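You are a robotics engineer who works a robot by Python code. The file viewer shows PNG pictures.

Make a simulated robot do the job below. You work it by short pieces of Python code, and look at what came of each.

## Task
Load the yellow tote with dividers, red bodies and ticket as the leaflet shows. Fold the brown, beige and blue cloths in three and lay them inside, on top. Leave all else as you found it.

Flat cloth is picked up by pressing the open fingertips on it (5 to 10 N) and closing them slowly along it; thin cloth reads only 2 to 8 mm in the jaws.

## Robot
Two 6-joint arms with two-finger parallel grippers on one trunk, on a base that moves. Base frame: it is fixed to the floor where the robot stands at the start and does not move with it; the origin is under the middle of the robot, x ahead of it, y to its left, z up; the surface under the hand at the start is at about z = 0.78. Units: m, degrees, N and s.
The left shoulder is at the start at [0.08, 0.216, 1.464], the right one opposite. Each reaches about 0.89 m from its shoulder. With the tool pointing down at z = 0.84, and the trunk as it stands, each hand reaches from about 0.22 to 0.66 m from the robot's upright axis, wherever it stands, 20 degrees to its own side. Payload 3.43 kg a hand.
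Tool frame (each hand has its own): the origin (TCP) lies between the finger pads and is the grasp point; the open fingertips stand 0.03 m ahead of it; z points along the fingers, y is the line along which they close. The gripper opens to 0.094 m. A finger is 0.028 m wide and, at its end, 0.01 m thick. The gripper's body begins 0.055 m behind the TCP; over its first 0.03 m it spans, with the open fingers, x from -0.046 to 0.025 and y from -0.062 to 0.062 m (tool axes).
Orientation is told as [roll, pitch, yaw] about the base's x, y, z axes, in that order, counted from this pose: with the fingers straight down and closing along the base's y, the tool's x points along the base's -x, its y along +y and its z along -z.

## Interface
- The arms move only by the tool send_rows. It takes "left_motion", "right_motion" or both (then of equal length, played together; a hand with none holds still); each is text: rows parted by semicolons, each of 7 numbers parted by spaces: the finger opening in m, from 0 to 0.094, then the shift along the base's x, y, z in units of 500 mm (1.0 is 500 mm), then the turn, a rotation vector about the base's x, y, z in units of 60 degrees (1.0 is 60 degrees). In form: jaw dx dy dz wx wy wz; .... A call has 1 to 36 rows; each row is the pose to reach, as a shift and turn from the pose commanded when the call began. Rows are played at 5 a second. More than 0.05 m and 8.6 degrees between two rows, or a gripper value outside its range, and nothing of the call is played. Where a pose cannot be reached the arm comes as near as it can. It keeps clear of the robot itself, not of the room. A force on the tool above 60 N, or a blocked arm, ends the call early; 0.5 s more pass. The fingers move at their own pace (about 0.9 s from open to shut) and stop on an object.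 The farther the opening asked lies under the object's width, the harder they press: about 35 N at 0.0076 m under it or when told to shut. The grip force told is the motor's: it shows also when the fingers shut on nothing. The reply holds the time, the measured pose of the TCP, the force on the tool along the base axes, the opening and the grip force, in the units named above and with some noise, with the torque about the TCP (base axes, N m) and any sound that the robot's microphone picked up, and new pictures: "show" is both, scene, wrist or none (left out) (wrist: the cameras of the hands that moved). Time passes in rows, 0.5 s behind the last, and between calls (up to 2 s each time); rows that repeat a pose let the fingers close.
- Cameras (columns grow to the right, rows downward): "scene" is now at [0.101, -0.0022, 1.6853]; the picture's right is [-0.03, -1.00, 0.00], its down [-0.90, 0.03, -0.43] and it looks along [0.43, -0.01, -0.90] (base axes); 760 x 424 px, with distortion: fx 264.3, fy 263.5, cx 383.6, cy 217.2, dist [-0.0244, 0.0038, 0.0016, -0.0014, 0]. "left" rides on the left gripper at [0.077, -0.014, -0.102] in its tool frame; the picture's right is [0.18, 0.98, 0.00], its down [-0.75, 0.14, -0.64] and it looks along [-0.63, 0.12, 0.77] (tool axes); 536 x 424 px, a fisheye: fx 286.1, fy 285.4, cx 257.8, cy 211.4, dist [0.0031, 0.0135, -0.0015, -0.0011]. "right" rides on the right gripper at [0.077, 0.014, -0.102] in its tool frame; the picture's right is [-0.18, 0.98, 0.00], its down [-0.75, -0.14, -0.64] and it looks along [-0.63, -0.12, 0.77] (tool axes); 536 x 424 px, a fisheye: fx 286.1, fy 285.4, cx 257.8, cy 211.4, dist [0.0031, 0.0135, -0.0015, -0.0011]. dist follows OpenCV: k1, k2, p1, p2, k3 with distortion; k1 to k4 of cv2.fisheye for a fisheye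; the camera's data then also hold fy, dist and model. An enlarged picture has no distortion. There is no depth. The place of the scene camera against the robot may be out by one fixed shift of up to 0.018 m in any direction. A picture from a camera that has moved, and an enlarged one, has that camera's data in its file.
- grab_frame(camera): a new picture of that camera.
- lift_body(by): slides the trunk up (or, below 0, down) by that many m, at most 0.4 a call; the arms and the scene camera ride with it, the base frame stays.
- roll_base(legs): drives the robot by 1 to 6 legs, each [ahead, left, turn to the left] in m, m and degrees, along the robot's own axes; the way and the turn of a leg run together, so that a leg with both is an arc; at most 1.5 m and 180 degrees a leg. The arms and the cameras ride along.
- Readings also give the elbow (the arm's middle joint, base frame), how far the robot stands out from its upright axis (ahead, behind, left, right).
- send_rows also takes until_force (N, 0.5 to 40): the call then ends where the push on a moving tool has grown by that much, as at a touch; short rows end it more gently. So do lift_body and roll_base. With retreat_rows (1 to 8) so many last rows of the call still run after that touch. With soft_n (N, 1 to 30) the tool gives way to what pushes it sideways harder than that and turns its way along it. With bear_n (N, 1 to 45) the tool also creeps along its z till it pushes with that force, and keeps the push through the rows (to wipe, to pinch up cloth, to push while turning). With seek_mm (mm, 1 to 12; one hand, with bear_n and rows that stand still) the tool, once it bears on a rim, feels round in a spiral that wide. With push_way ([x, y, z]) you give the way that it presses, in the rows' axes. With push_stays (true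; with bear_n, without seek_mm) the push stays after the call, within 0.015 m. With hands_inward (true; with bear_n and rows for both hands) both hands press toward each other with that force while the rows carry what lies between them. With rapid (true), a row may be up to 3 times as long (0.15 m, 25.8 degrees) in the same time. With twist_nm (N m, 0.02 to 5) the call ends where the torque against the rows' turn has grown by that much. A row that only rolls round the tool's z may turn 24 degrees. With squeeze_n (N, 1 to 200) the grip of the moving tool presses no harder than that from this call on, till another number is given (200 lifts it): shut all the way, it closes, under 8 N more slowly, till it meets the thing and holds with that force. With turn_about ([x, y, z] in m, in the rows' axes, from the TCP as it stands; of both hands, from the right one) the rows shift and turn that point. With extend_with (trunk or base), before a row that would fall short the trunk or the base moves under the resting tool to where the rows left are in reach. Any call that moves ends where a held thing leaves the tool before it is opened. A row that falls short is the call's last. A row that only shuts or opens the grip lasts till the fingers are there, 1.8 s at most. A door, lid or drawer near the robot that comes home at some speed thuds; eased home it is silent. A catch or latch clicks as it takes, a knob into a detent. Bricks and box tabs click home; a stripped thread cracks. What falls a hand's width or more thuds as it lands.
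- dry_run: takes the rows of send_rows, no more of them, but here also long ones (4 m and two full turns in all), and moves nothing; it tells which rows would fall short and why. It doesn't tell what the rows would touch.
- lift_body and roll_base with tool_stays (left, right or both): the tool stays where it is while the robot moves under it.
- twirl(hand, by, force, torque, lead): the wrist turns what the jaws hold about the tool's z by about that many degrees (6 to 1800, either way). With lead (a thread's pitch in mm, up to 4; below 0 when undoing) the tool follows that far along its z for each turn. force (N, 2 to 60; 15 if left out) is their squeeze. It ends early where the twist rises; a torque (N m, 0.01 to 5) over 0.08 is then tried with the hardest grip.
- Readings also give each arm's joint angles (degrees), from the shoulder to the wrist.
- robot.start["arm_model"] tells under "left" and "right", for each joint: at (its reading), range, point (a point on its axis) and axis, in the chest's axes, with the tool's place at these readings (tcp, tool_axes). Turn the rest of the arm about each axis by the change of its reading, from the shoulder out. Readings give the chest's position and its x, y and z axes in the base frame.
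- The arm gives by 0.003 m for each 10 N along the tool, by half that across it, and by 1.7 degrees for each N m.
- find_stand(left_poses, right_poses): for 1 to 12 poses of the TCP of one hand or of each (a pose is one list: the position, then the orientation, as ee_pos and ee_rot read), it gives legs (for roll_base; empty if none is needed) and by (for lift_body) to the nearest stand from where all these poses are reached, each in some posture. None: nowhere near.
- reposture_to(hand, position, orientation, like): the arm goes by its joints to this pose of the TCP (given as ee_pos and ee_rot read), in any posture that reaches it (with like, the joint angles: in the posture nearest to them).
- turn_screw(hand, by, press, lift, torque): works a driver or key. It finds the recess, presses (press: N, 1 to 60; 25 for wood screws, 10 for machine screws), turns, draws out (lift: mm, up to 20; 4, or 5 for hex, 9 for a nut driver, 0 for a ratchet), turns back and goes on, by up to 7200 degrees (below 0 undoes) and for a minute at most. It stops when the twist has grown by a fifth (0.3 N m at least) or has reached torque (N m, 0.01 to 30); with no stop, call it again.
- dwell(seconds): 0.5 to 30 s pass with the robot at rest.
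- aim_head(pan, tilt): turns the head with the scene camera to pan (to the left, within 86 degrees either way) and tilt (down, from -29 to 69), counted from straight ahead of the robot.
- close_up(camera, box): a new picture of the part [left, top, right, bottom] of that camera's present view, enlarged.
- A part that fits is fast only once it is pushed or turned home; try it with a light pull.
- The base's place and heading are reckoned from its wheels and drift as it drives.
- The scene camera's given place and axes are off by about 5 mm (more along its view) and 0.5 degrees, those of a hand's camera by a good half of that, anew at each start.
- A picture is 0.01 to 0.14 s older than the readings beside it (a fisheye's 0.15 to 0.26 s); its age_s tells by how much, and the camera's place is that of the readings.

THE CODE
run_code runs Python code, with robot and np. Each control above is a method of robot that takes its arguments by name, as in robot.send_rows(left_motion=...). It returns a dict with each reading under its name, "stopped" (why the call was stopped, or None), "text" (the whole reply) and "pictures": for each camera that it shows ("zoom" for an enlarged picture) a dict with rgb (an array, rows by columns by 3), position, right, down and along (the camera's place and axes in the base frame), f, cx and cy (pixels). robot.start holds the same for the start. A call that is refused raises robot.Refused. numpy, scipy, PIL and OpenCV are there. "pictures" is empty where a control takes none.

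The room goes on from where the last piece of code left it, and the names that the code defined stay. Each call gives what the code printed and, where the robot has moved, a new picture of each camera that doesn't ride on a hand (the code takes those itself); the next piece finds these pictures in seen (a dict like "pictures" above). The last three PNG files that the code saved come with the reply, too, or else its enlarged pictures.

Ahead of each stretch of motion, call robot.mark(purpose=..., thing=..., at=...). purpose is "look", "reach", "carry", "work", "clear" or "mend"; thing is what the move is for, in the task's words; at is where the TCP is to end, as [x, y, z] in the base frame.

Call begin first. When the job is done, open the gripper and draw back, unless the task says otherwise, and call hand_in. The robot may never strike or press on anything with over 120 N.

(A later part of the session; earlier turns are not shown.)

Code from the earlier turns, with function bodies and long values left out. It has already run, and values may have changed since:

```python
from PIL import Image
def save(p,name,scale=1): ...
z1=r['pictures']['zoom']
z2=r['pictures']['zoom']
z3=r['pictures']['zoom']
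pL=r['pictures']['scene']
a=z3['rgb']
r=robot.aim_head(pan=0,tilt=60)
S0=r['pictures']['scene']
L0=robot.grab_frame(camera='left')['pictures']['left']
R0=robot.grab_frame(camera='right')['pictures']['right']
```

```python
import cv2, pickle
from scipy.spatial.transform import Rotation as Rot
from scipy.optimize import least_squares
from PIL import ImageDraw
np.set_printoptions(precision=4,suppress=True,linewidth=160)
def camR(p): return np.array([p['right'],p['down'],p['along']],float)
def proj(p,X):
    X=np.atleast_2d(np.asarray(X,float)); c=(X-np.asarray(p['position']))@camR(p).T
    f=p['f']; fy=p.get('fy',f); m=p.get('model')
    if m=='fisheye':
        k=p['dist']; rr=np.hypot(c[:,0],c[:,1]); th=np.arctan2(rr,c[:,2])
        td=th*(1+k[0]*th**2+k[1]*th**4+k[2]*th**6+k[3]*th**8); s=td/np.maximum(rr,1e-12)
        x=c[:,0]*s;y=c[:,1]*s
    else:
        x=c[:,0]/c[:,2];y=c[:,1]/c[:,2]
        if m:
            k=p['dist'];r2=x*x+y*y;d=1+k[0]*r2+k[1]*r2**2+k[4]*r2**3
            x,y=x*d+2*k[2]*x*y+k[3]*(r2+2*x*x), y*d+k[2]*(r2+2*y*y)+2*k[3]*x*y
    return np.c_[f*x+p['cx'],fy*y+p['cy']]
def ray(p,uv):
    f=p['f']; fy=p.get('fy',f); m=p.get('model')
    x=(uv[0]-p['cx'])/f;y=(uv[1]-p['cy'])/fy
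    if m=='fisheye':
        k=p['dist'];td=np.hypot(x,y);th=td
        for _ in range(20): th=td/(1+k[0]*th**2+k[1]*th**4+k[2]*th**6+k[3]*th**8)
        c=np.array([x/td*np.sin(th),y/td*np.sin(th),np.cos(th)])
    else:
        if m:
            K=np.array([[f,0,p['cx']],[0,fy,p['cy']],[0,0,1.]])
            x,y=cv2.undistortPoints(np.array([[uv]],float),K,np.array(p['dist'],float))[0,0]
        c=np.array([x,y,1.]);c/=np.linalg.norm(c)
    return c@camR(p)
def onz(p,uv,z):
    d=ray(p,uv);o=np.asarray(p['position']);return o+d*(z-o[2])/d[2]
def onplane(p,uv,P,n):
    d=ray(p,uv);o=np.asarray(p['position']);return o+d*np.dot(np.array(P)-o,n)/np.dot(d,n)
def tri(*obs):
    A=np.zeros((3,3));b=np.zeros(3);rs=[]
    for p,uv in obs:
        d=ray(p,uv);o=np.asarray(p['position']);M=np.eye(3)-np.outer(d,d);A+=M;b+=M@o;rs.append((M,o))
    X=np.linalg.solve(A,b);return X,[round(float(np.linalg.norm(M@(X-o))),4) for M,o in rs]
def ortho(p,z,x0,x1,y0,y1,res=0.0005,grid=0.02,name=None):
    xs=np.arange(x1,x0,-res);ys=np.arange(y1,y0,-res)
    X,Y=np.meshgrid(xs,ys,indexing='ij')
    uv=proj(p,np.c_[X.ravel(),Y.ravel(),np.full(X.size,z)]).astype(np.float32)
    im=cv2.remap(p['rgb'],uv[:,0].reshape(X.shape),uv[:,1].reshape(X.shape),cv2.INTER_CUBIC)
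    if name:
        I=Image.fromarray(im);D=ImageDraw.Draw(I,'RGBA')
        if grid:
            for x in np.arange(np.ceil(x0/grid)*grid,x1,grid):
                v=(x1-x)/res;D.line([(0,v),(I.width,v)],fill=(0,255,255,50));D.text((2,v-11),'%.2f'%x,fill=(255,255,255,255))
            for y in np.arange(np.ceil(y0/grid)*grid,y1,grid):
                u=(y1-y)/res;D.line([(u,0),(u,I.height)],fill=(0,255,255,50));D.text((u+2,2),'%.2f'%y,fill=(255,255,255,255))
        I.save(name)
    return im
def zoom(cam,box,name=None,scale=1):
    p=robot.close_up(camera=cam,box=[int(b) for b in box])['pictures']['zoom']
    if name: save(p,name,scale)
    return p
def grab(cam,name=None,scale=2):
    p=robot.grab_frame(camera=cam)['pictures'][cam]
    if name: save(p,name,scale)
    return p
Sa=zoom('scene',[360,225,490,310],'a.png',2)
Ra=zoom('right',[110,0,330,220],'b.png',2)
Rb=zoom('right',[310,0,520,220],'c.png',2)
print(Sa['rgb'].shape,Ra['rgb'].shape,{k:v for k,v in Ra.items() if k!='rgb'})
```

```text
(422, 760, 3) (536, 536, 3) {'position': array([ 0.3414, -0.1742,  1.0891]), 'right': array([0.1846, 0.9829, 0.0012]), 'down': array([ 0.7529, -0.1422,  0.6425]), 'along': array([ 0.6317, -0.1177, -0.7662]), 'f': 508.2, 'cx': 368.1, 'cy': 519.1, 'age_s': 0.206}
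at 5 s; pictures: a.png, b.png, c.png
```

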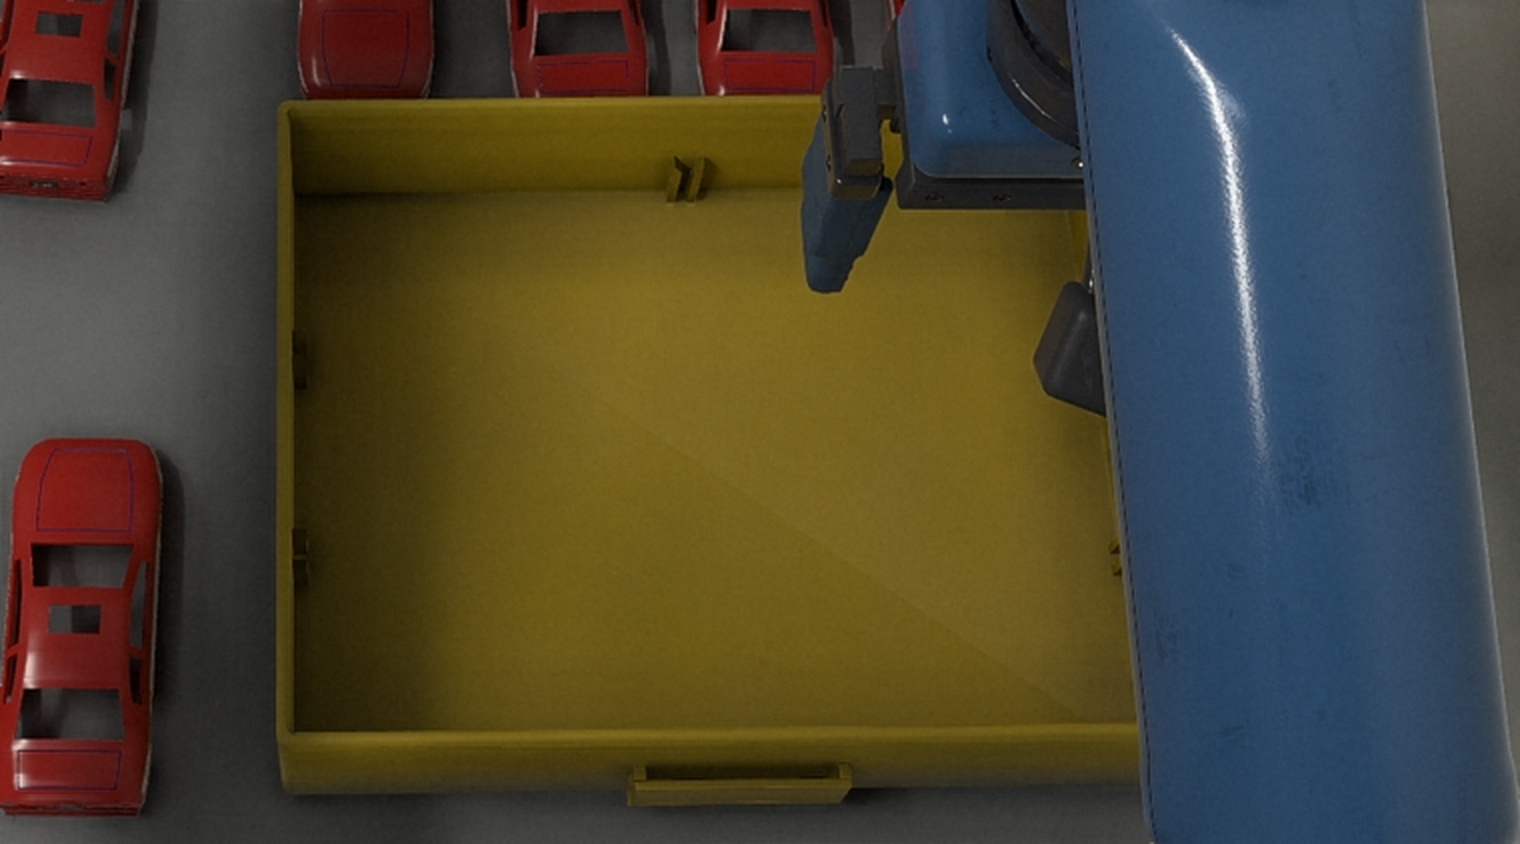

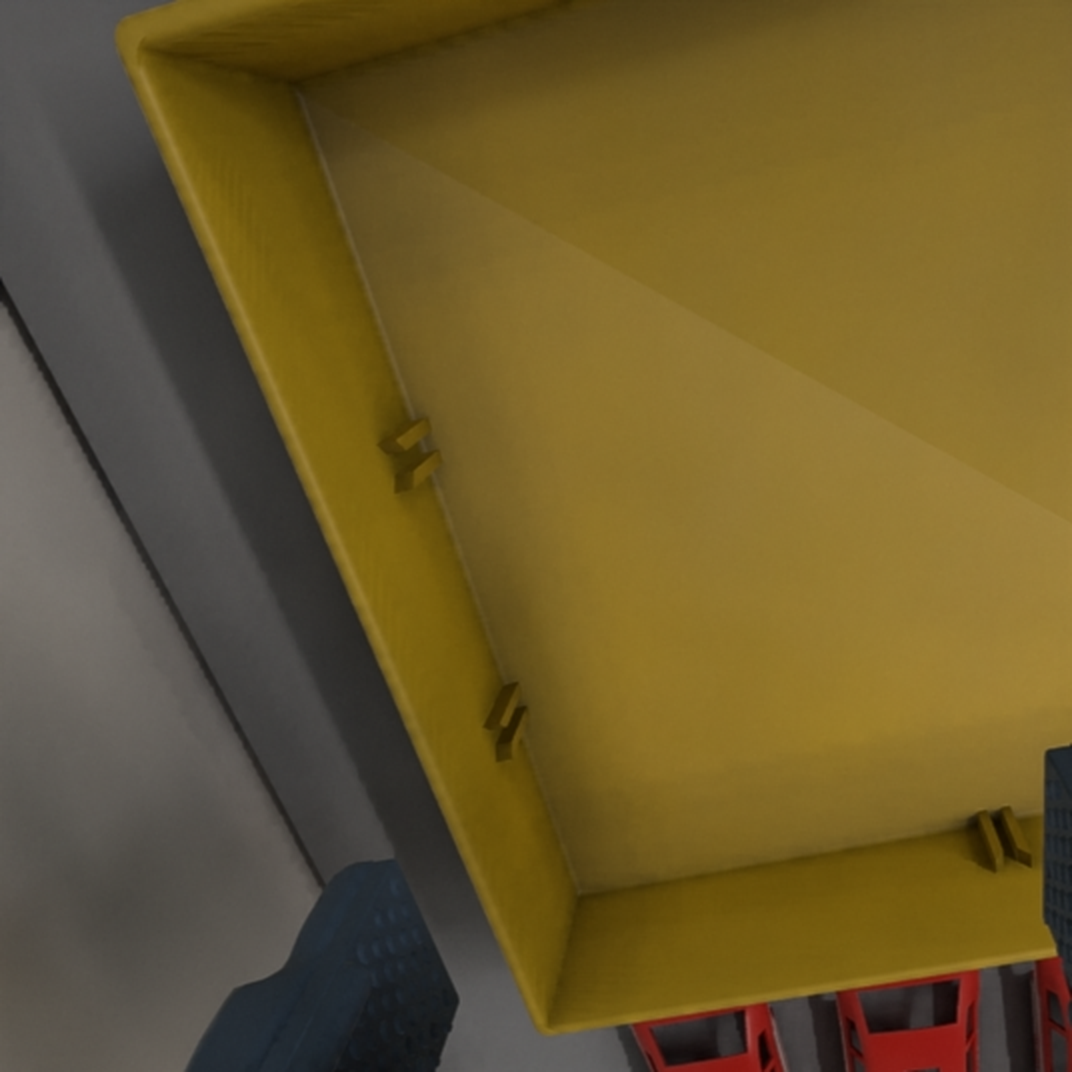

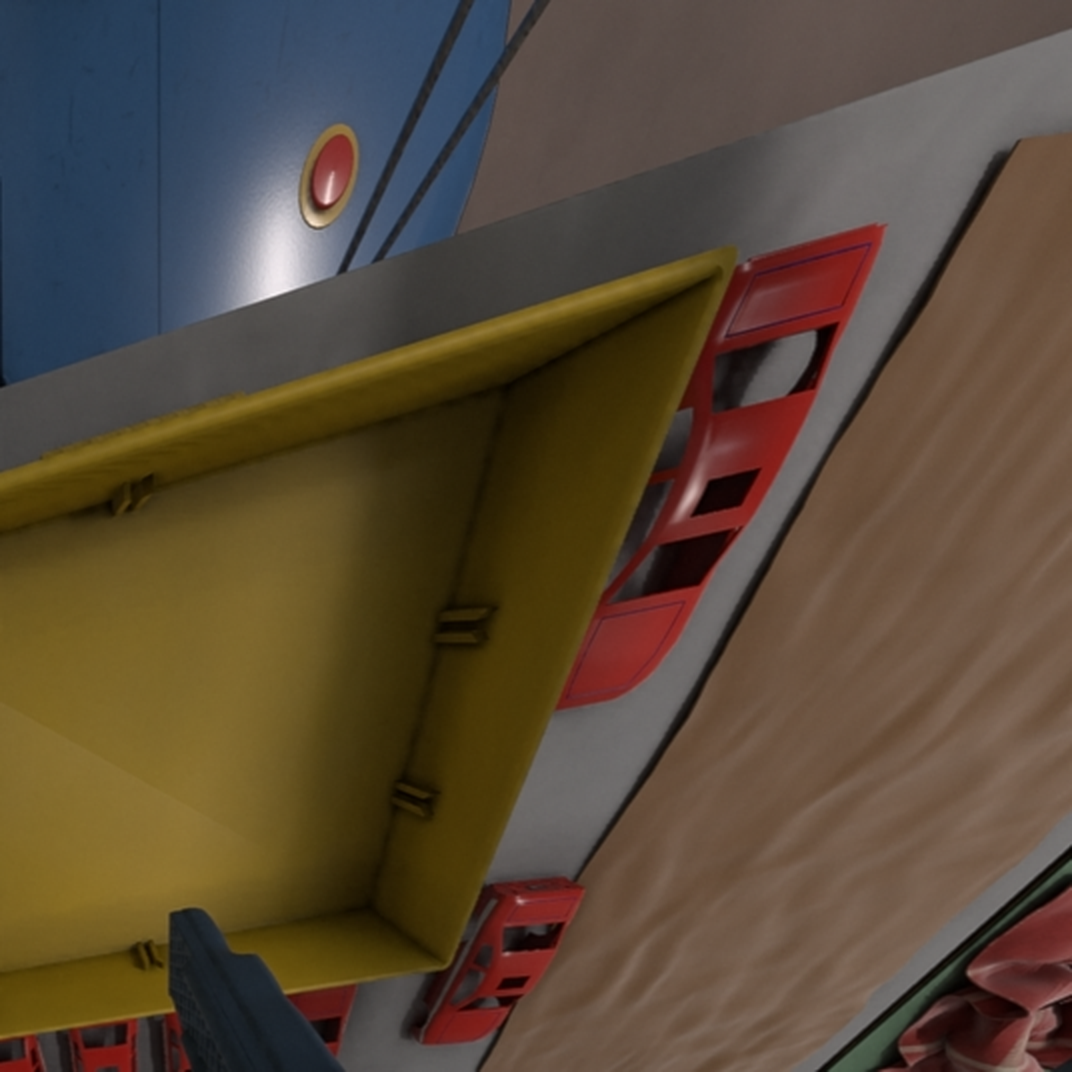

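```python
La=zoom('left',[0,0,220,220],'a.png',2)
Sb=zoom('scene',[360,172,470,240],'b.png',2)
Lb=zoom('left',[0,150,130,280],'c.png',2)
def h(u,v,s=2): return ((u+0.5)/s-0.5,(v+0.5)/s-0.5)
print('far-left rim',tri((Sa,h(280,101)),(Rb,h(447,968))))
print('near-left rim',tri((Sa,h(278,741)),(Rb,h(738,247))))
print('far-left floor',tri((Sa,h(297,195)),(Rb,h(371,906))))
print('far guide floor',tri((Sa,h(682,201)),(Ra,h(994,810))))
```

```text
far-left rim (array([0.5137, 0.0247, 0.8607]), [0.001, 0.001])
near-left rim (array([0.2954, 0.0241, 0.8547]), [0.0034, 0.0034])
far-left floor (array([0.5073, 0.0198, 0.7935]), [0.001, 0.001])
far guide floor (array([ 0.4988, -0.1232,  0.8065]), [0.0007, 0.0007])
at 5 s; pictures: a.png, b.png, c.png
```

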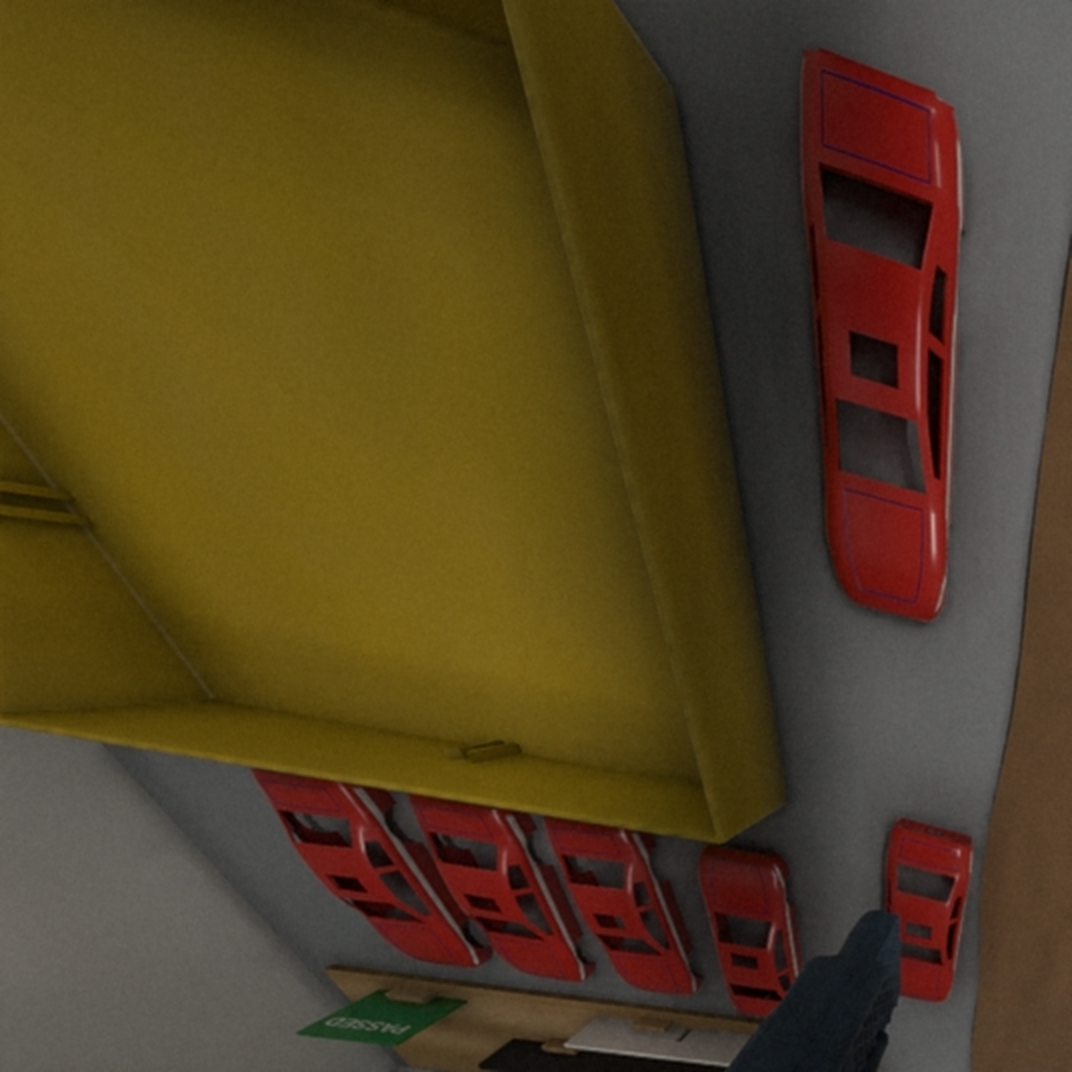

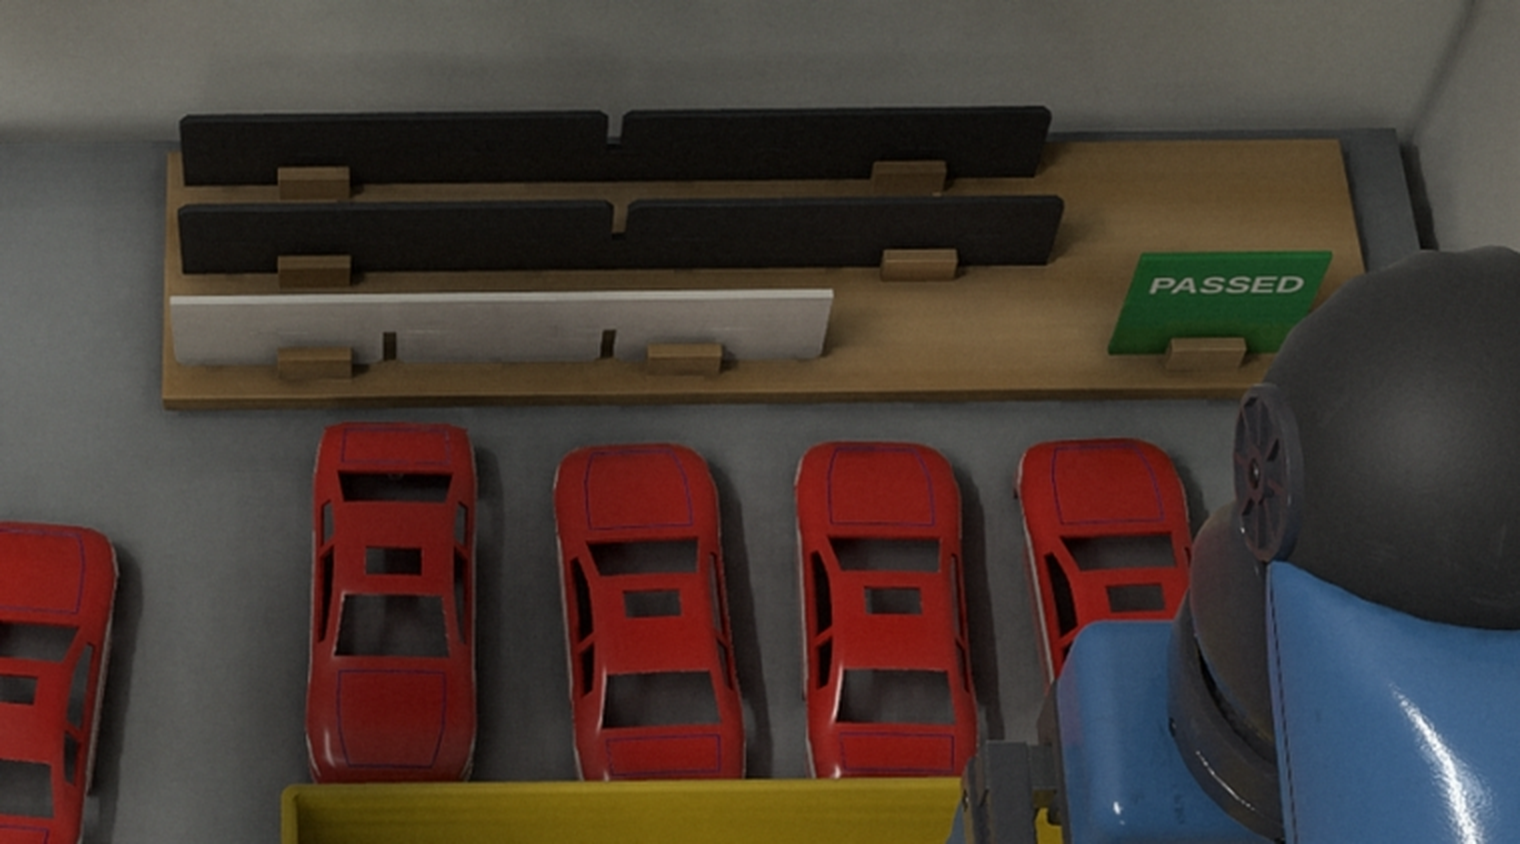

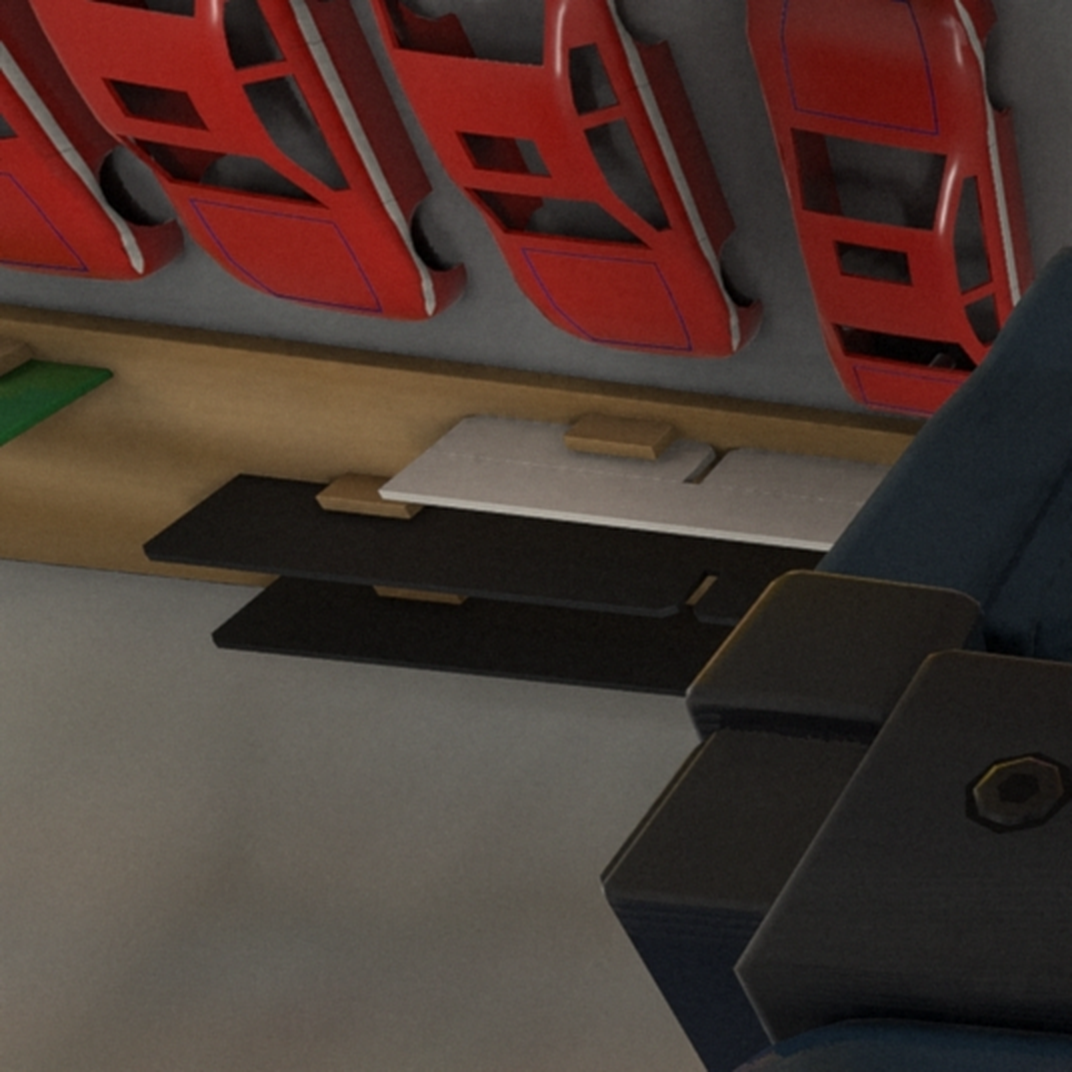

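```python
def tag(p,c): p['cam']=c; return p
for p in (Sa,Sb,S0): tag(p,'scene')
for p in (La,Lb,L0): tag(p,'left')
for p in (Ra,Rb,R0): tag(p,'right')
CAL={'scene':np.zeros(6),'left':np.zeros(6),'right':np.zeros(6)}
def cor(p,cal=None):
    c=(cal or CAL)[p['cam']]; R=camR(p); 
    U,_,Vt=np.linalg.svd(R);R=U@Vt
    q=dict(p); q['position']=np.asarray(p['position'])+c[:3]@R
    R2=Rot.from_rotvec(c[3:]).as_matrix()@R
    q['right'],q['down'],q['along']=R2; return q
OBS={
'rimFL':[(Sa,h(280,101)),(Rb,h(447,968)),(La,h(720,841)),(Sb,h(283,786))],
'rimNL':[(Sa,h(278,741)),(Rb,h(738,247))],
'floorFR':[(Ra,h(579,894)),(La,h(214,699))],
'floorFL':[(Sa,h(297,195)),(Rb,h(371,906))],
'whiteTR':[(Sb,h(832,293)),(Lb,h(380,494))],
'b1TR':[(Sb,h(1063,200)),(Lb,h(144,549))],
'b2TR':[(Sb,h(1050,110)),(Lb,h(213,637))],
'b1BR':[(Sb,h(1046,264)),(Lb,h(241,475))],
'tickBL':[(Sb,h(1109,353)),(Lb,h(111,372)),(La,h(466,1000))],
'tickTL':[(Sb,h(1142,254)),(La,h(393,1046))],
'tickTR':[(Sb,h(1331,252)),(La,h(297,1033))],
'c1sunA':[(Sa,h(48,633)),(La,h(849,331))],
'c1sunB':[(Sa,h(101,605)),(La,h(851,374))][:0],
'c1rwA':[(Sa,h(16,738)),(La,h(930,204)),(Rb,h(839,323))],
'c1rwB':[(Sa,h(125,738)),(La,h(819,164)),(Rb,h(717,355))],
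'c1wsA':[(Sa,h(32,544)),(La,h(926,493)),(Rb,h(699,585))],
'c3wsA':[(Sb,h(334,655)),(Lb,h(947,154))],
'c3wsB':[(Sb,h(449,655)),(Lb,h(791,128))],
'c4hoodA':[(Sb,h(590,529)),(Lb,h(659,263))],
'c4hoodB':[(Sb,h(693,526)),(Lb,h(523,248))],
'c5hoodA':[(Sb,h(831,524)),(Lb,h(334,223))],
'c5hoodB':[(Sb,h(933,524)),(Lb,h(191,199))],
}
OBS['c1sunA']=[(Sa,h(48,633)),(La,h(897,344)),(Rb,h(759,469))]
for k,o in OBS.items():
    if len(o)>1: print(k,*tri(*o))
```

```text
rimFL [0.5176 0.0275 0.8534] [0.0026, 0.0029, 0.0033, 0.0028]
rimNL [0.2954 0.0241 0.8547] [0.0034, 0.0034]
floorFR [ 0.5222 -0.2654  0.7769] [0.0003, 0.0003]
floorFL [0.5073 0.0198 0.7935] [0.001, 0.001]
whiteTR [ 0.7189 -0.1505  0.8091] [0.0018, 0.0018]
b1TR [ 0.758  -0.2312  0.8065] [0.0013, 0.0013]
b2TR [ 0.7957 -0.2308  0.8063] [0.0012, 0.0012]
b1BR [ 0.7571 -0.2316  0.7716] [0.002, 0.002]
tickBL [ 0.721  -0.2493  0.7718] [0.0026, 0.0017, 0.0009]
tickTL [ 0.7198 -0.2483  0.8301] [0.0019, 0.0019]
tickTR [ 0.7214 -0.3103  0.8282] [0.0015, 0.0015]
c1sunA [0.3429 0.1058 0.8056] [0.0049, 0.0027, 0.0033]
c1rwA [0.3101 0.1155 0.7973] [0.0052, 0.0032, 0.0036]
c1rwB [0.3099 0.0793 0.7967] [0.0052, 0.0029, 0.0037]
c1wsA [0.3762 0.1146 0.7967] [0.0051, 0.0029, 0.0031]
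c3wsA [0.597  0.0122 0.7838] [0.0015, 0.0015]
c3wsB [ 0.5963 -0.0242  0.7849] [0.0014, 0.0014]
c4hoodA [ 0.6444 -0.0703  0.7825] [0.0018, 0.0018]
c4hoodB [ 0.6452 -0.1037  0.7835] [0.002, 0.002]
c5hoodA [ 0.6453 -0.1483  0.7848] [0.002, 0.002]
c5hoodB [ 0.6448 -0.1814  0.7849] [0.0016, 0.0016]
at 5 s; pictures: none, as the robot has not moved
```

```python
PRI={'scene':np.r_[[0.011]*3,[np.radians(0.4)]*3],'left':np.r_[[0.002]*3,[np.radians(0.25)]*3],'right':np.r_[[0.002]*3,[np.radians(0.25)]*3]}
KNOWN=[]  # (pic,uv,X,sigma_px)
def bundle(OBS,extra=None,verbose=True):
    keys=[k for k,o in OBS.items() if len(o)>1]
    X0=np.array([tri(*[(cor(p),uv) for p,uv in OBS[k]])[0] for k in keys])
    names=['scene','left','right']
    def res(v):
        cal={n:v[6*i:6*i+6] for i,n in enumerate(names)}; X=v[18:].reshape(-1,3); out=[]; cache={}
        def cp(p):
            if id(p) not in cache: cache[id(p)]=cor(p,cal)
            return cache[id(p)]
        for k,x in zip(keys,X):
            for p,uv in OBS[k]:
                dist=np.linalg.norm(x-p['position']); s=np.hypot(1.0,0.0004/dist*p['f'])
                out+=list((proj(cp(p),x)[0]-uv)/s)
        for p,uv,x,s in KNOWN: out+=list((proj(cp(p),x)[0]-uv)/s)
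        for n in names: out+=list(cal[n]/PRI[n])
        if extra: out+=list(extra(dict(zip(keys,X))))
        return np.array(out)
    v0=np.r_[np.concatenate([CAL[n] for n in names]),X0.ravel()]
    s=least_squares(res,v0,loss='soft_l1',x_scale=0.002)
    for i,n in enumerate(names): CAL[n]=s.x[6*i:6*i+6]
    P=dict(zip(keys,s.x[18:].reshape(-1,3)))
    if verbose:
        for n in names: print(n,CAL[n][:3]*1000,np.degrees(CAL[n][3:]))
        for k in keys: print(k,P[k],[round(float(np.linalg.norm(proj(cor(p),P[k])[0]-uv)),1) for p,uv in OBS[k]])
    return P
P=bundle(OBS)
for yaw in (90,-90):
  for pos in ([0.795,-0.09,0.825],[0.757,-0.09,0.825],[0.72,-0.28,0.84]):
    print(yaw,pos,robot.find_stand(right_poses=[pos+[0,0,yaw],[0.37,-0.12,0.82,0,0,yaw]])['text'])
```

```text
scene [-3.7068 -1.481   7.9454] [-0.0648  0.0298 -0.1462]
left [ 0.338   0.8044 -1.5477] [-0.1003 -0.0148 -0.0587]
right [-0.3814 -0.6945  1.2873] [0.0976 0.091  0.1825]
rimFL [0.5196 0.0295 0.8524] [0.7, 0.3, 0.4, 0.7]
rimNL [0.2981 0.0274 0.8496] [0.3, 0.2]
floorFR [ 0.5214 -0.2659  0.7778] [0.0, 0.1]
floorFL [0.5147 0.0247 0.7823] [0.4, 0.5]
whiteTR [ 0.7146 -0.1448  0.8153] [0.2, 0.1]
b1TR [ 0.753  -0.2245  0.8125] [0.6, 0.5]
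b2TR [ 0.7904 -0.2243  0.8121] [1.0, 0.7]
b1BR [ 0.7521 -0.2247  0.7783] [0.4, 0.3]
tickBL [ 0.7158 -0.2418  0.7787] [0.7, 0.7, 0.3]
tickTL [ 0.7152 -0.2412  0.8358] [0.2, 0.4]
tickTR [ 0.7168 -0.3021  0.8342] [0.1, 0.1]
c1sunA [0.344  0.1067 0.8049] [0.2, 0.4, 0.5]
c1rwA [0.3114 0.1166 0.7969] [0.5, 0.7, 0.3]
c1rwB [0.3111 0.0803 0.7966] [0.3, 0.1, 0.1]
c1wsA [0.3774 0.1157 0.7955] [0.6, 0.4, 0.3]
c3wsA [0.5933 0.0162 0.7928] [0.5, 0.4]
c3wsB [ 0.5927 -0.0196  0.7936] [0.7, 0.5]
c4hoodA [ 0.6406 -0.0653  0.7903] [0.0, 0.0]
c4hoodB [ 0.6415 -0.0981  0.7911] [0.5, 0.4]
c5hoodA [ 0.6416 -0.142   0.7923] [0.7, 0.5]
c5hoodB [ 0.6409 -0.1745  0.7925] [0.0, 0.0]
90 [0.795, -0.09, 0.825] legs: [[0.15, 0.0, 0.0]]
by: -0.2
90 [0.757, -0.09, 0.825] legs: [[0.15, 0.0, 0.0]]
by: -0.2
90 [0.72, -0.28, 0.84] legs: [[0.15, 0.0, 0.0]]
by: -0.2
-90 [0.795, -0.09, 0.825] legs: [[0.15, 0.0, 0.0]]
by: -0.2
-90 [0.757, -0.09, 0.825] legs: [[0.15, 0.0, 0.0]]
by: -0.2
-90 [0.72, -0.28, 0.84] legs: [[0.15, 0.0, 0.0]]
by: -0.2
at 5 s; pictures: scene
```

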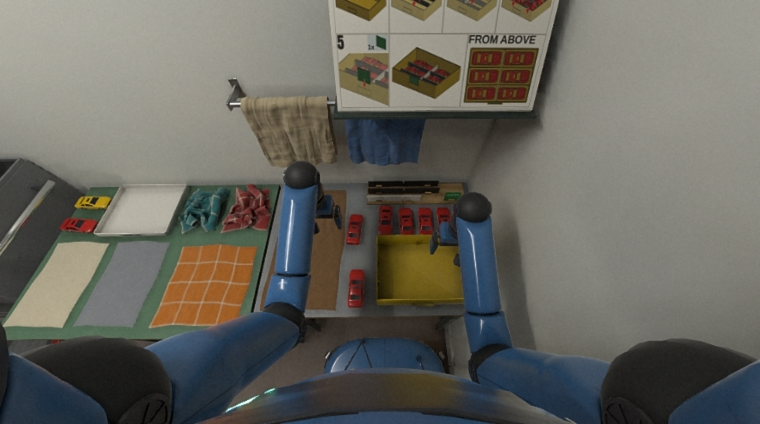

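```python
Sc=tag(zoom('scene',[320,90,560,220],'a.png',2),'scene')
Lc=tag(zoom('left',[0,230,190,424],'b.png',2),'left')
Rc=tag(zoom('right',[380,220,536,424],'c.png',2),'right')
Sbc=cor(Sb)
for n,uv in dict(tblFR=(1396,129),tblFL=(20,141),brdFL=(167,153),brdFR=(1338,141),brdNL=(163,399)).items(): print(n,onz(Sbc,h(*uv),0.770),onz(Sbc,h(*uv),0.778))
for n,uv in dict(wTL=(170,299),wTR=(832,293),b1TL=(178,208),b1TR=(1063,199),b1n=(620,203),b2TL=(180,118),b2TR=(1050,109),b2n=(614,114)).items(): print(n,onz(Sbc,h(*uv),0.8135))
```

```text
tblFR [ 0.8152 -0.3559  0.77  ] [ 0.809  -0.3528  0.778 ]
tblFL [0.8112 0.1277 0.77  ] [0.8051 0.1266 0.778 ]
brdFL [0.8058 0.0759 0.77  ] [0.7998 0.0753 0.778 ]
brdFR [ 0.81   -0.3347  0.77  ] [ 0.8039 -0.3318  0.778 ]
brdNL [0.7034 0.0742 0.77  ] [0.6982 0.0736 0.778 ]
wTL [0.7139 0.0698 0.8135]
wTR [ 0.7157 -0.1452  0.8135]
b1TL [0.7503 0.0682 0.8135]
b1TR [ 0.7532 -0.2242  0.8135]
b1n [ 0.7519 -0.0778  0.8135]
b2TL [0.7875 0.0686 0.8135]
b2TR [ 0.7905 -0.2239  0.8135]
b2n [ 0.7888 -0.0772  0.8135]
at 5 s; pictures: a.png, b.png, c.png
```

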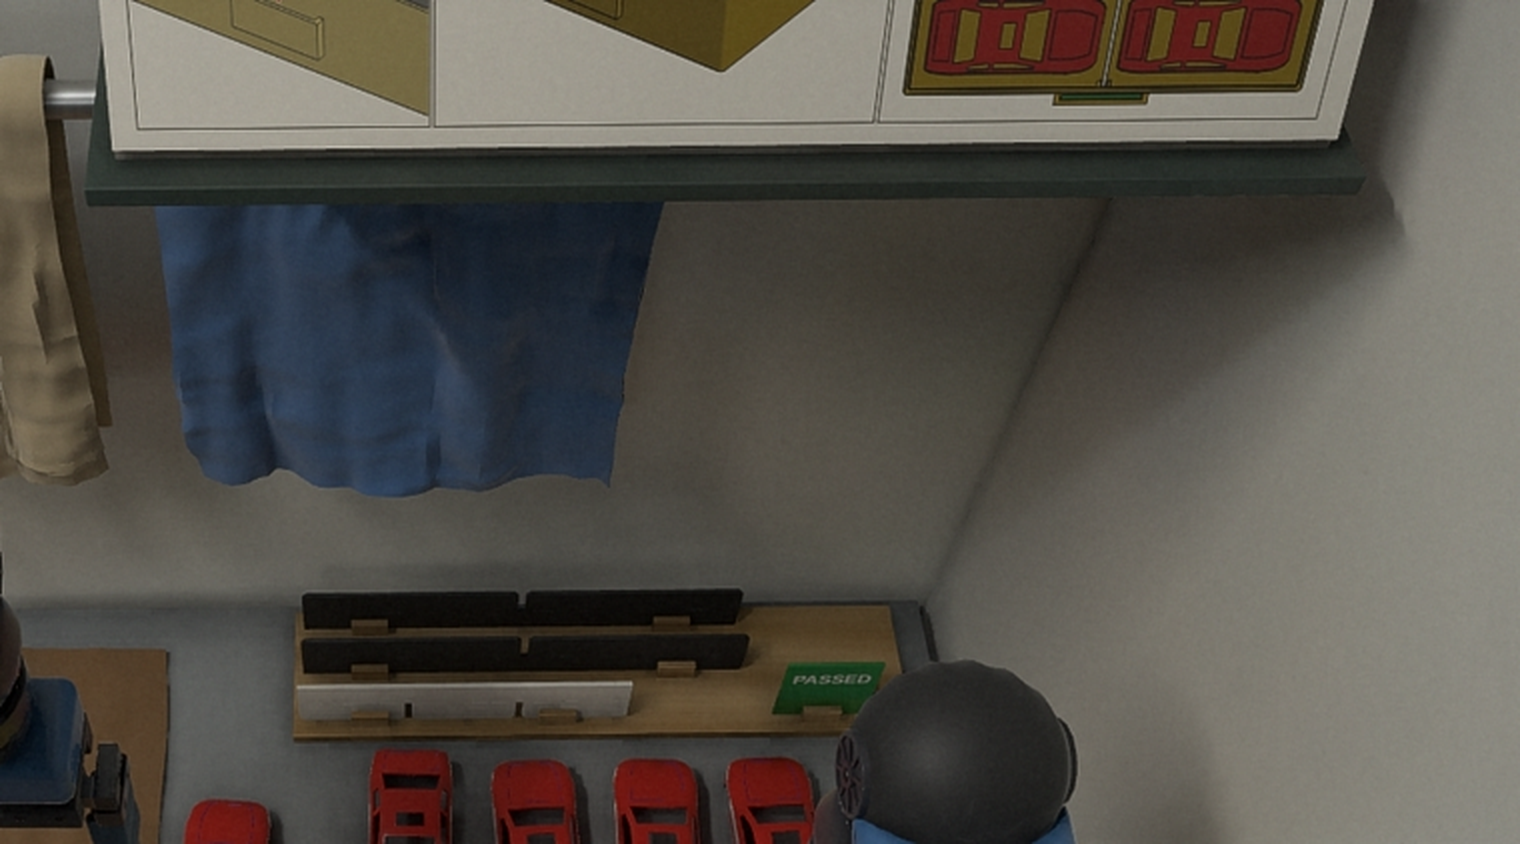

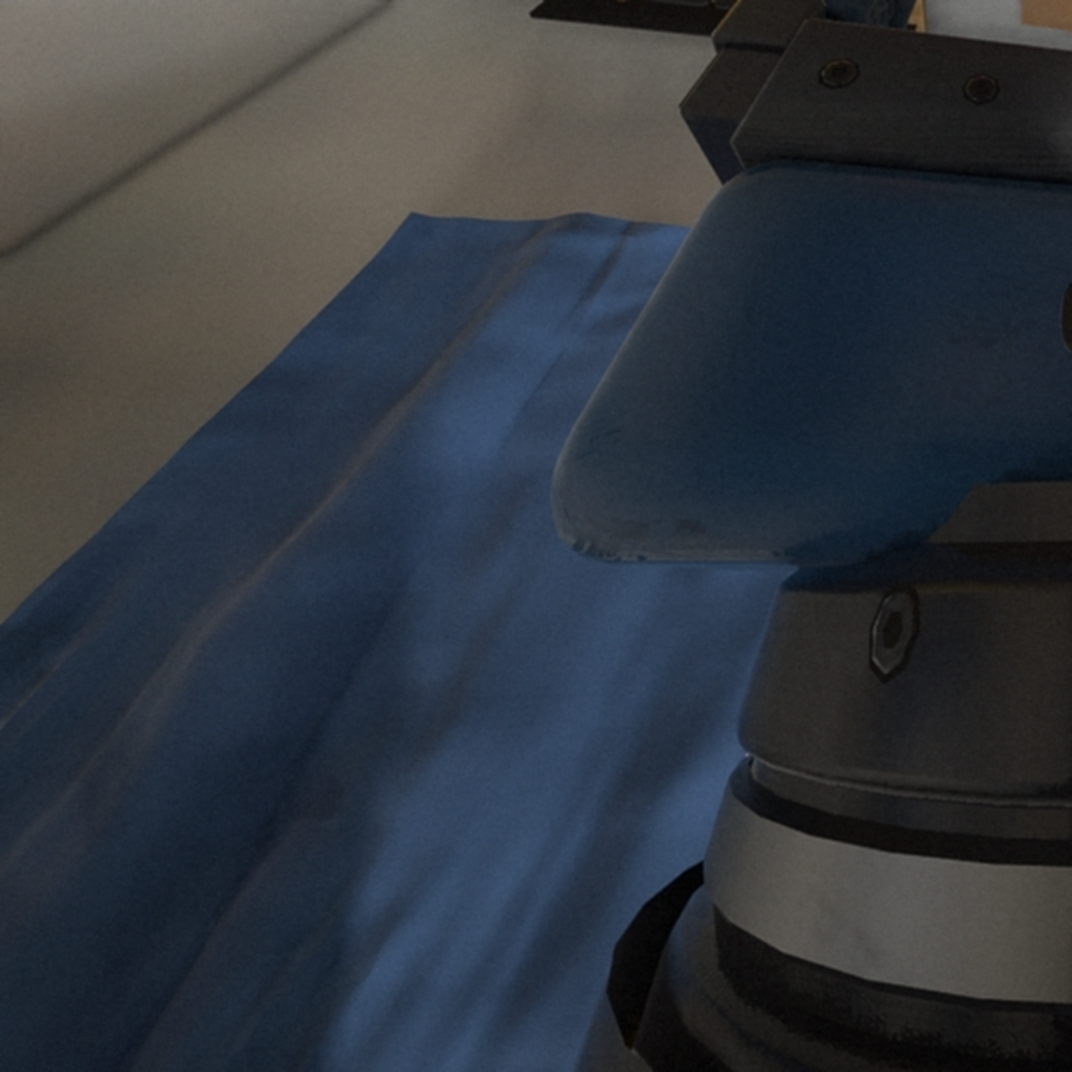

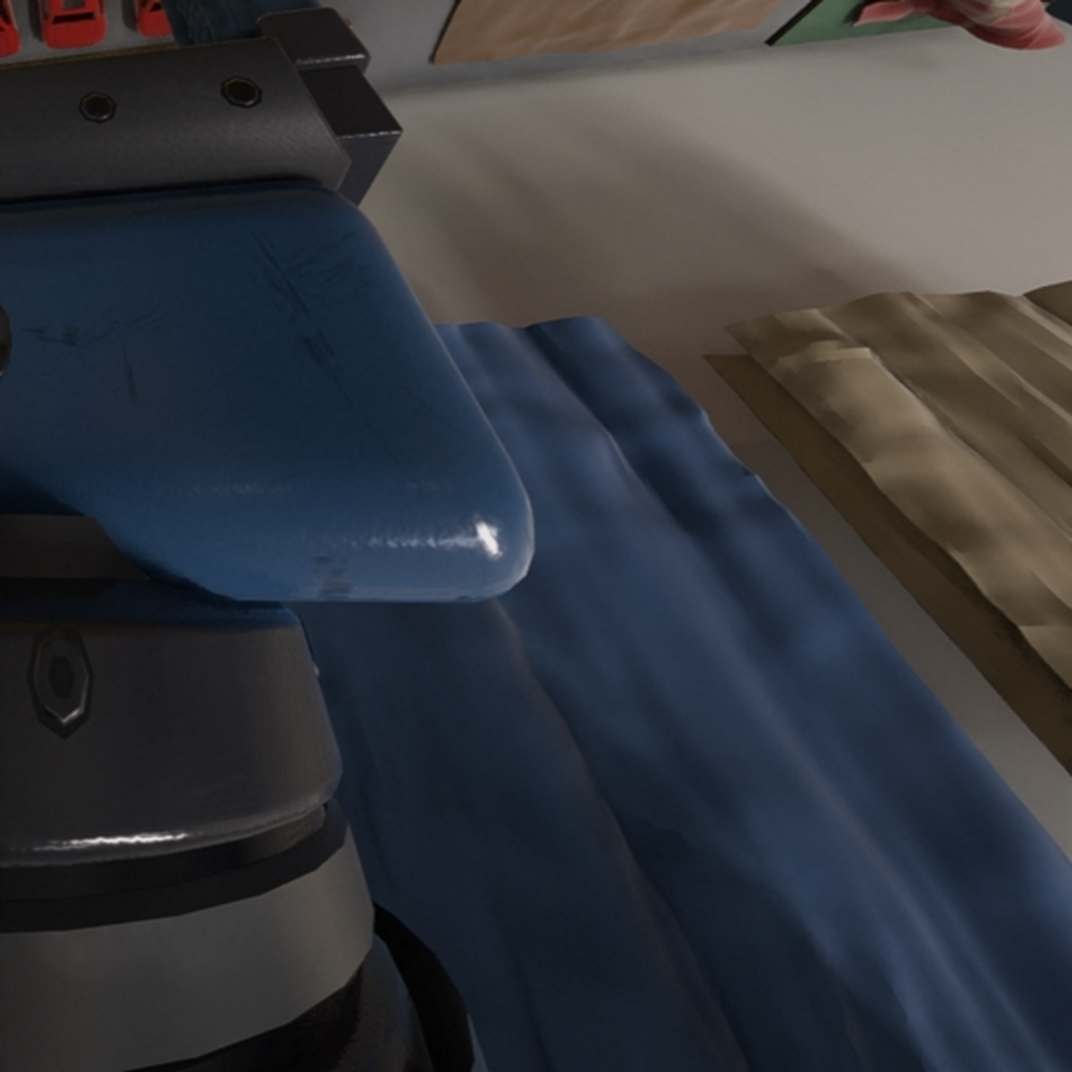

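```python
tag(pL,'scene');tag(z1,'scene');tag(z2,'scene');tag(z3,'scene')
def T(*o): return tri(*[(cor(p),uv) for p,uv in o])
print('blue BR',T((Sc,h(609,487)),(Lc,h(411,212))))
print('blue BL',T((Sc,h(222,485)),(Rc,h(595,317))))
print('beige back BR',T((Sc,h(111,426)),(Rc,h(703,355))))
print('beige front BR',T((Sc,h(107,468)),(Rc,h(724,327))))
print('shelf L',T((Sc,h(86,192)),(pL,h(1113,484))))
# wall corner line
for uv in [(930,598),(1110,200)]:
    print(onplane(cor(Sc),h(*uv),[0.82,0,0],[1,0,0]),onplane(cor(Sc),h(*uv),[0.84,0,0],[1,0,0]))
print('corner by left', [onplane(cor(Lc),h(*uv),[x,0,0],[1,0,0]) for uv in [(388,0),(0,258)] for x in (0.82,0.84)])
for k,v in robot.start['arm_model']['right'].items(): print(k,v)
```

```text
blue BR (array([ 0.7267, -0.1116,  0.9883]), [0.0006, 0.0006])
blue BL (array([0.7261, 0.1023, 0.9897]), [0.0008, 0.0008])
beige back BR (array([0.7589, 0.1641, 1.0018]), [0.0002, 0.0002])
beige front BR (array([0.7343, 0.1653, 0.9951]), [0.0002, 0.0002])
shelf L (array([0.6067, 0.1175, 1.2802]), [0.0019, 0.0019])
[ 0.82   -0.3662  0.7659] [ 0.84   -0.3766  0.7399]
[ 0.82   -0.3664  1.1024] [ 0.84   -0.3769  1.0859]
corner by left [array([ 0.82  , -0.3616,  0.7906]), array([ 0.84  , -0.3881,  0.7751]), array([ 0.82  , -0.3576,  0.9917]), array([ 0.84  , -0.384 ,  0.9861])]
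at [-4.45, -0.47, 0.0, 113.48, 0.01, -112.96, 4.47]
range [[-107.0, 107.0], [-66.0, 124.0], [0.0, 0.0], [2.0, 147.0], [-164.0, 164.0], [-115.0, 115.0], [-172.0, 172.0]]
point [[0.0797, -0.2156, 0.1021], [0.0797, -0.2156, 0.0002], [0.0788, -0.2157, -0.1085], [0.1137, -0.213, -0.3625], [0.2214, -0.2046, -0.3568], [0.4195, -0.1892, -0.2724], [0.4196, -0.1892, -0.3424]]
axis [[0.0002, 0.0, -1.0], [0.0776, -0.997, 0.0], [0.0, 0.0, 0.0], [0.0776, -0.997, 0.0], [0.9176, 0.0714, 0.391], [0.0777, -0.997, -0.0002], [0.0009, 0.0002, -1.0]]
slides [False, False, False, False, False, False, False]
tcp [0.4197, -0.1891, -0.4774]
tool_axes [[-1.0, 0.0002, -0.0009], [0.0002, 1.0, 0.0002], [0.0009, 0.0002, -1.0]]
at 5 s; pictures: none, as the robot has not moved
```

```python
AM=robot.start['arm_model']
R00=np.diag([-1.,1,-1])
def rpy2R(rpy): return Rot.from_euler('xyz',rpy,degrees=True).as_matrix()@R00
def R2rpy(R): return Rot.from_matrix(R@R00.T).as_euler('xyz',degrees=True)
def fk(hand,q,allpts=False):
    m=AM[hand];R=np.eye(3);t=np.zeros(3);pts=[]
    for i in range(7):
        p=np.array(m['point'][i]);pts.append(R@p+t)
        a=np.array(m['axis'][i])
        if np.linalg.norm(a)<.5: continue
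        Ri=Rot.from_rotvec(a/np.linalg.norm(a)*np.radians(q[i]-m['at'][i])).as_matrix()
        t=t+R@(p-Ri@p);R=R@Ri
    out=(R@np.array(m['tcp'])+t,R@np.array(m['tool_axes']).T)
    return out+(np.array(pts),) if allpts else out
def ik(hand,pos,R,chest,q0=None,yaw=0):
    m=AM[hand];idx=[0,1,3,4,5,6];q0=np.array(m['at'] if q0 is None else q0,float)
    lo=np.array(m['range'])[idx,0];hi=np.array(m['range'])[idx,1]
    Rc=Rot.from_euler('z',yaw,degrees=True).as_matrix()
    p=Rc.T@(np.array(pos)-chest);Rl=Rc.T@R
    def f(v):
        q=np.zeros(7);q[idx]=v;a,b=fk(hand,q)
        return np.r_[(a-p)*1000,Rot.from_matrix(b@Rl.T).as_rotvec()*200]
    s=least_squares(f,np.clip(q0[idx],lo+.01,hi-.01),bounds=(lo,hi))
    q=np.zeros(7);q[idx]=s.x
    return q,np.linalg.norm(s.fun)
# gripper body from the hand camera, in tool axes
def totool(X,pos,rpy): return rpy2R(rpy).T@(np.asarray(X)-pos)
pr=np.array(robot.start['right_ee_pos']);
R0c=cor(R0)
for n,uv in dict(railA=(190,546),railB=(817,479),railA2=(150,645),railB2=(866,597),blueA=(108,810),blueB=(926,800),carB=(903,560),tipA=(330,328),tipB=(684,270),tipB2=(712,267)).items():
    print(n,[totool(onplane(R0c,h(*uv),pr-[xx,0,0],[1,0,0]),pr,[0,0,0]) for xx in (0.01,0.025)])
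Sd=tag(zoom('scene',[290,180,370,250],'a.png',2),'scene')
Se=tag(zoom('scene',[290,290,480,400],'b.png',2),'scene')
Sf=tag(zoom('scene',[400,190,480,280],'c.png',2),'scene')
```

```text
railA [array([ 0.01  , -0.0633, -0.0419]), array([ 0.025 , -0.0463, -0.055 ])]
railB [array([ 0.01  ,  0.0509, -0.0432]), array([ 0.025 ,  0.043 , -0.0559])]
railA2 [array([ 0.01  , -0.063 , -0.0646]), array([ 0.025 , -0.0461, -0.0726])]
railB2 [array([ 0.01  ,  0.0503, -0.0661]), array([ 0.025 ,  0.0425, -0.0738])]
blueA [array([ 0.01  , -0.0601, -0.0948]), array([ 0.025 , -0.0437, -0.0963])]
blueB [array([ 0.01  ,  0.0489, -0.0951]), array([ 0.025 ,  0.0414, -0.0965])]
carB [array([ 0.01  ,  0.0585, -0.0616]), array([ 0.025 ,  0.0489, -0.0703])]
tipA [array([ 0.01  , -0.0526,  0.0355]), array([ 0.025 , -0.0379,  0.0055])]
tipB [array([0.01  , 0.0467, 0.035 ]), array([0.025 , 0.0397, 0.0051])]
tipB2 [array([0.01  , 0.0545, 0.0349]), array([0.025 , 0.0458, 0.005 ])]
at 5 s; pictures: a.png, b.png, c.png
```

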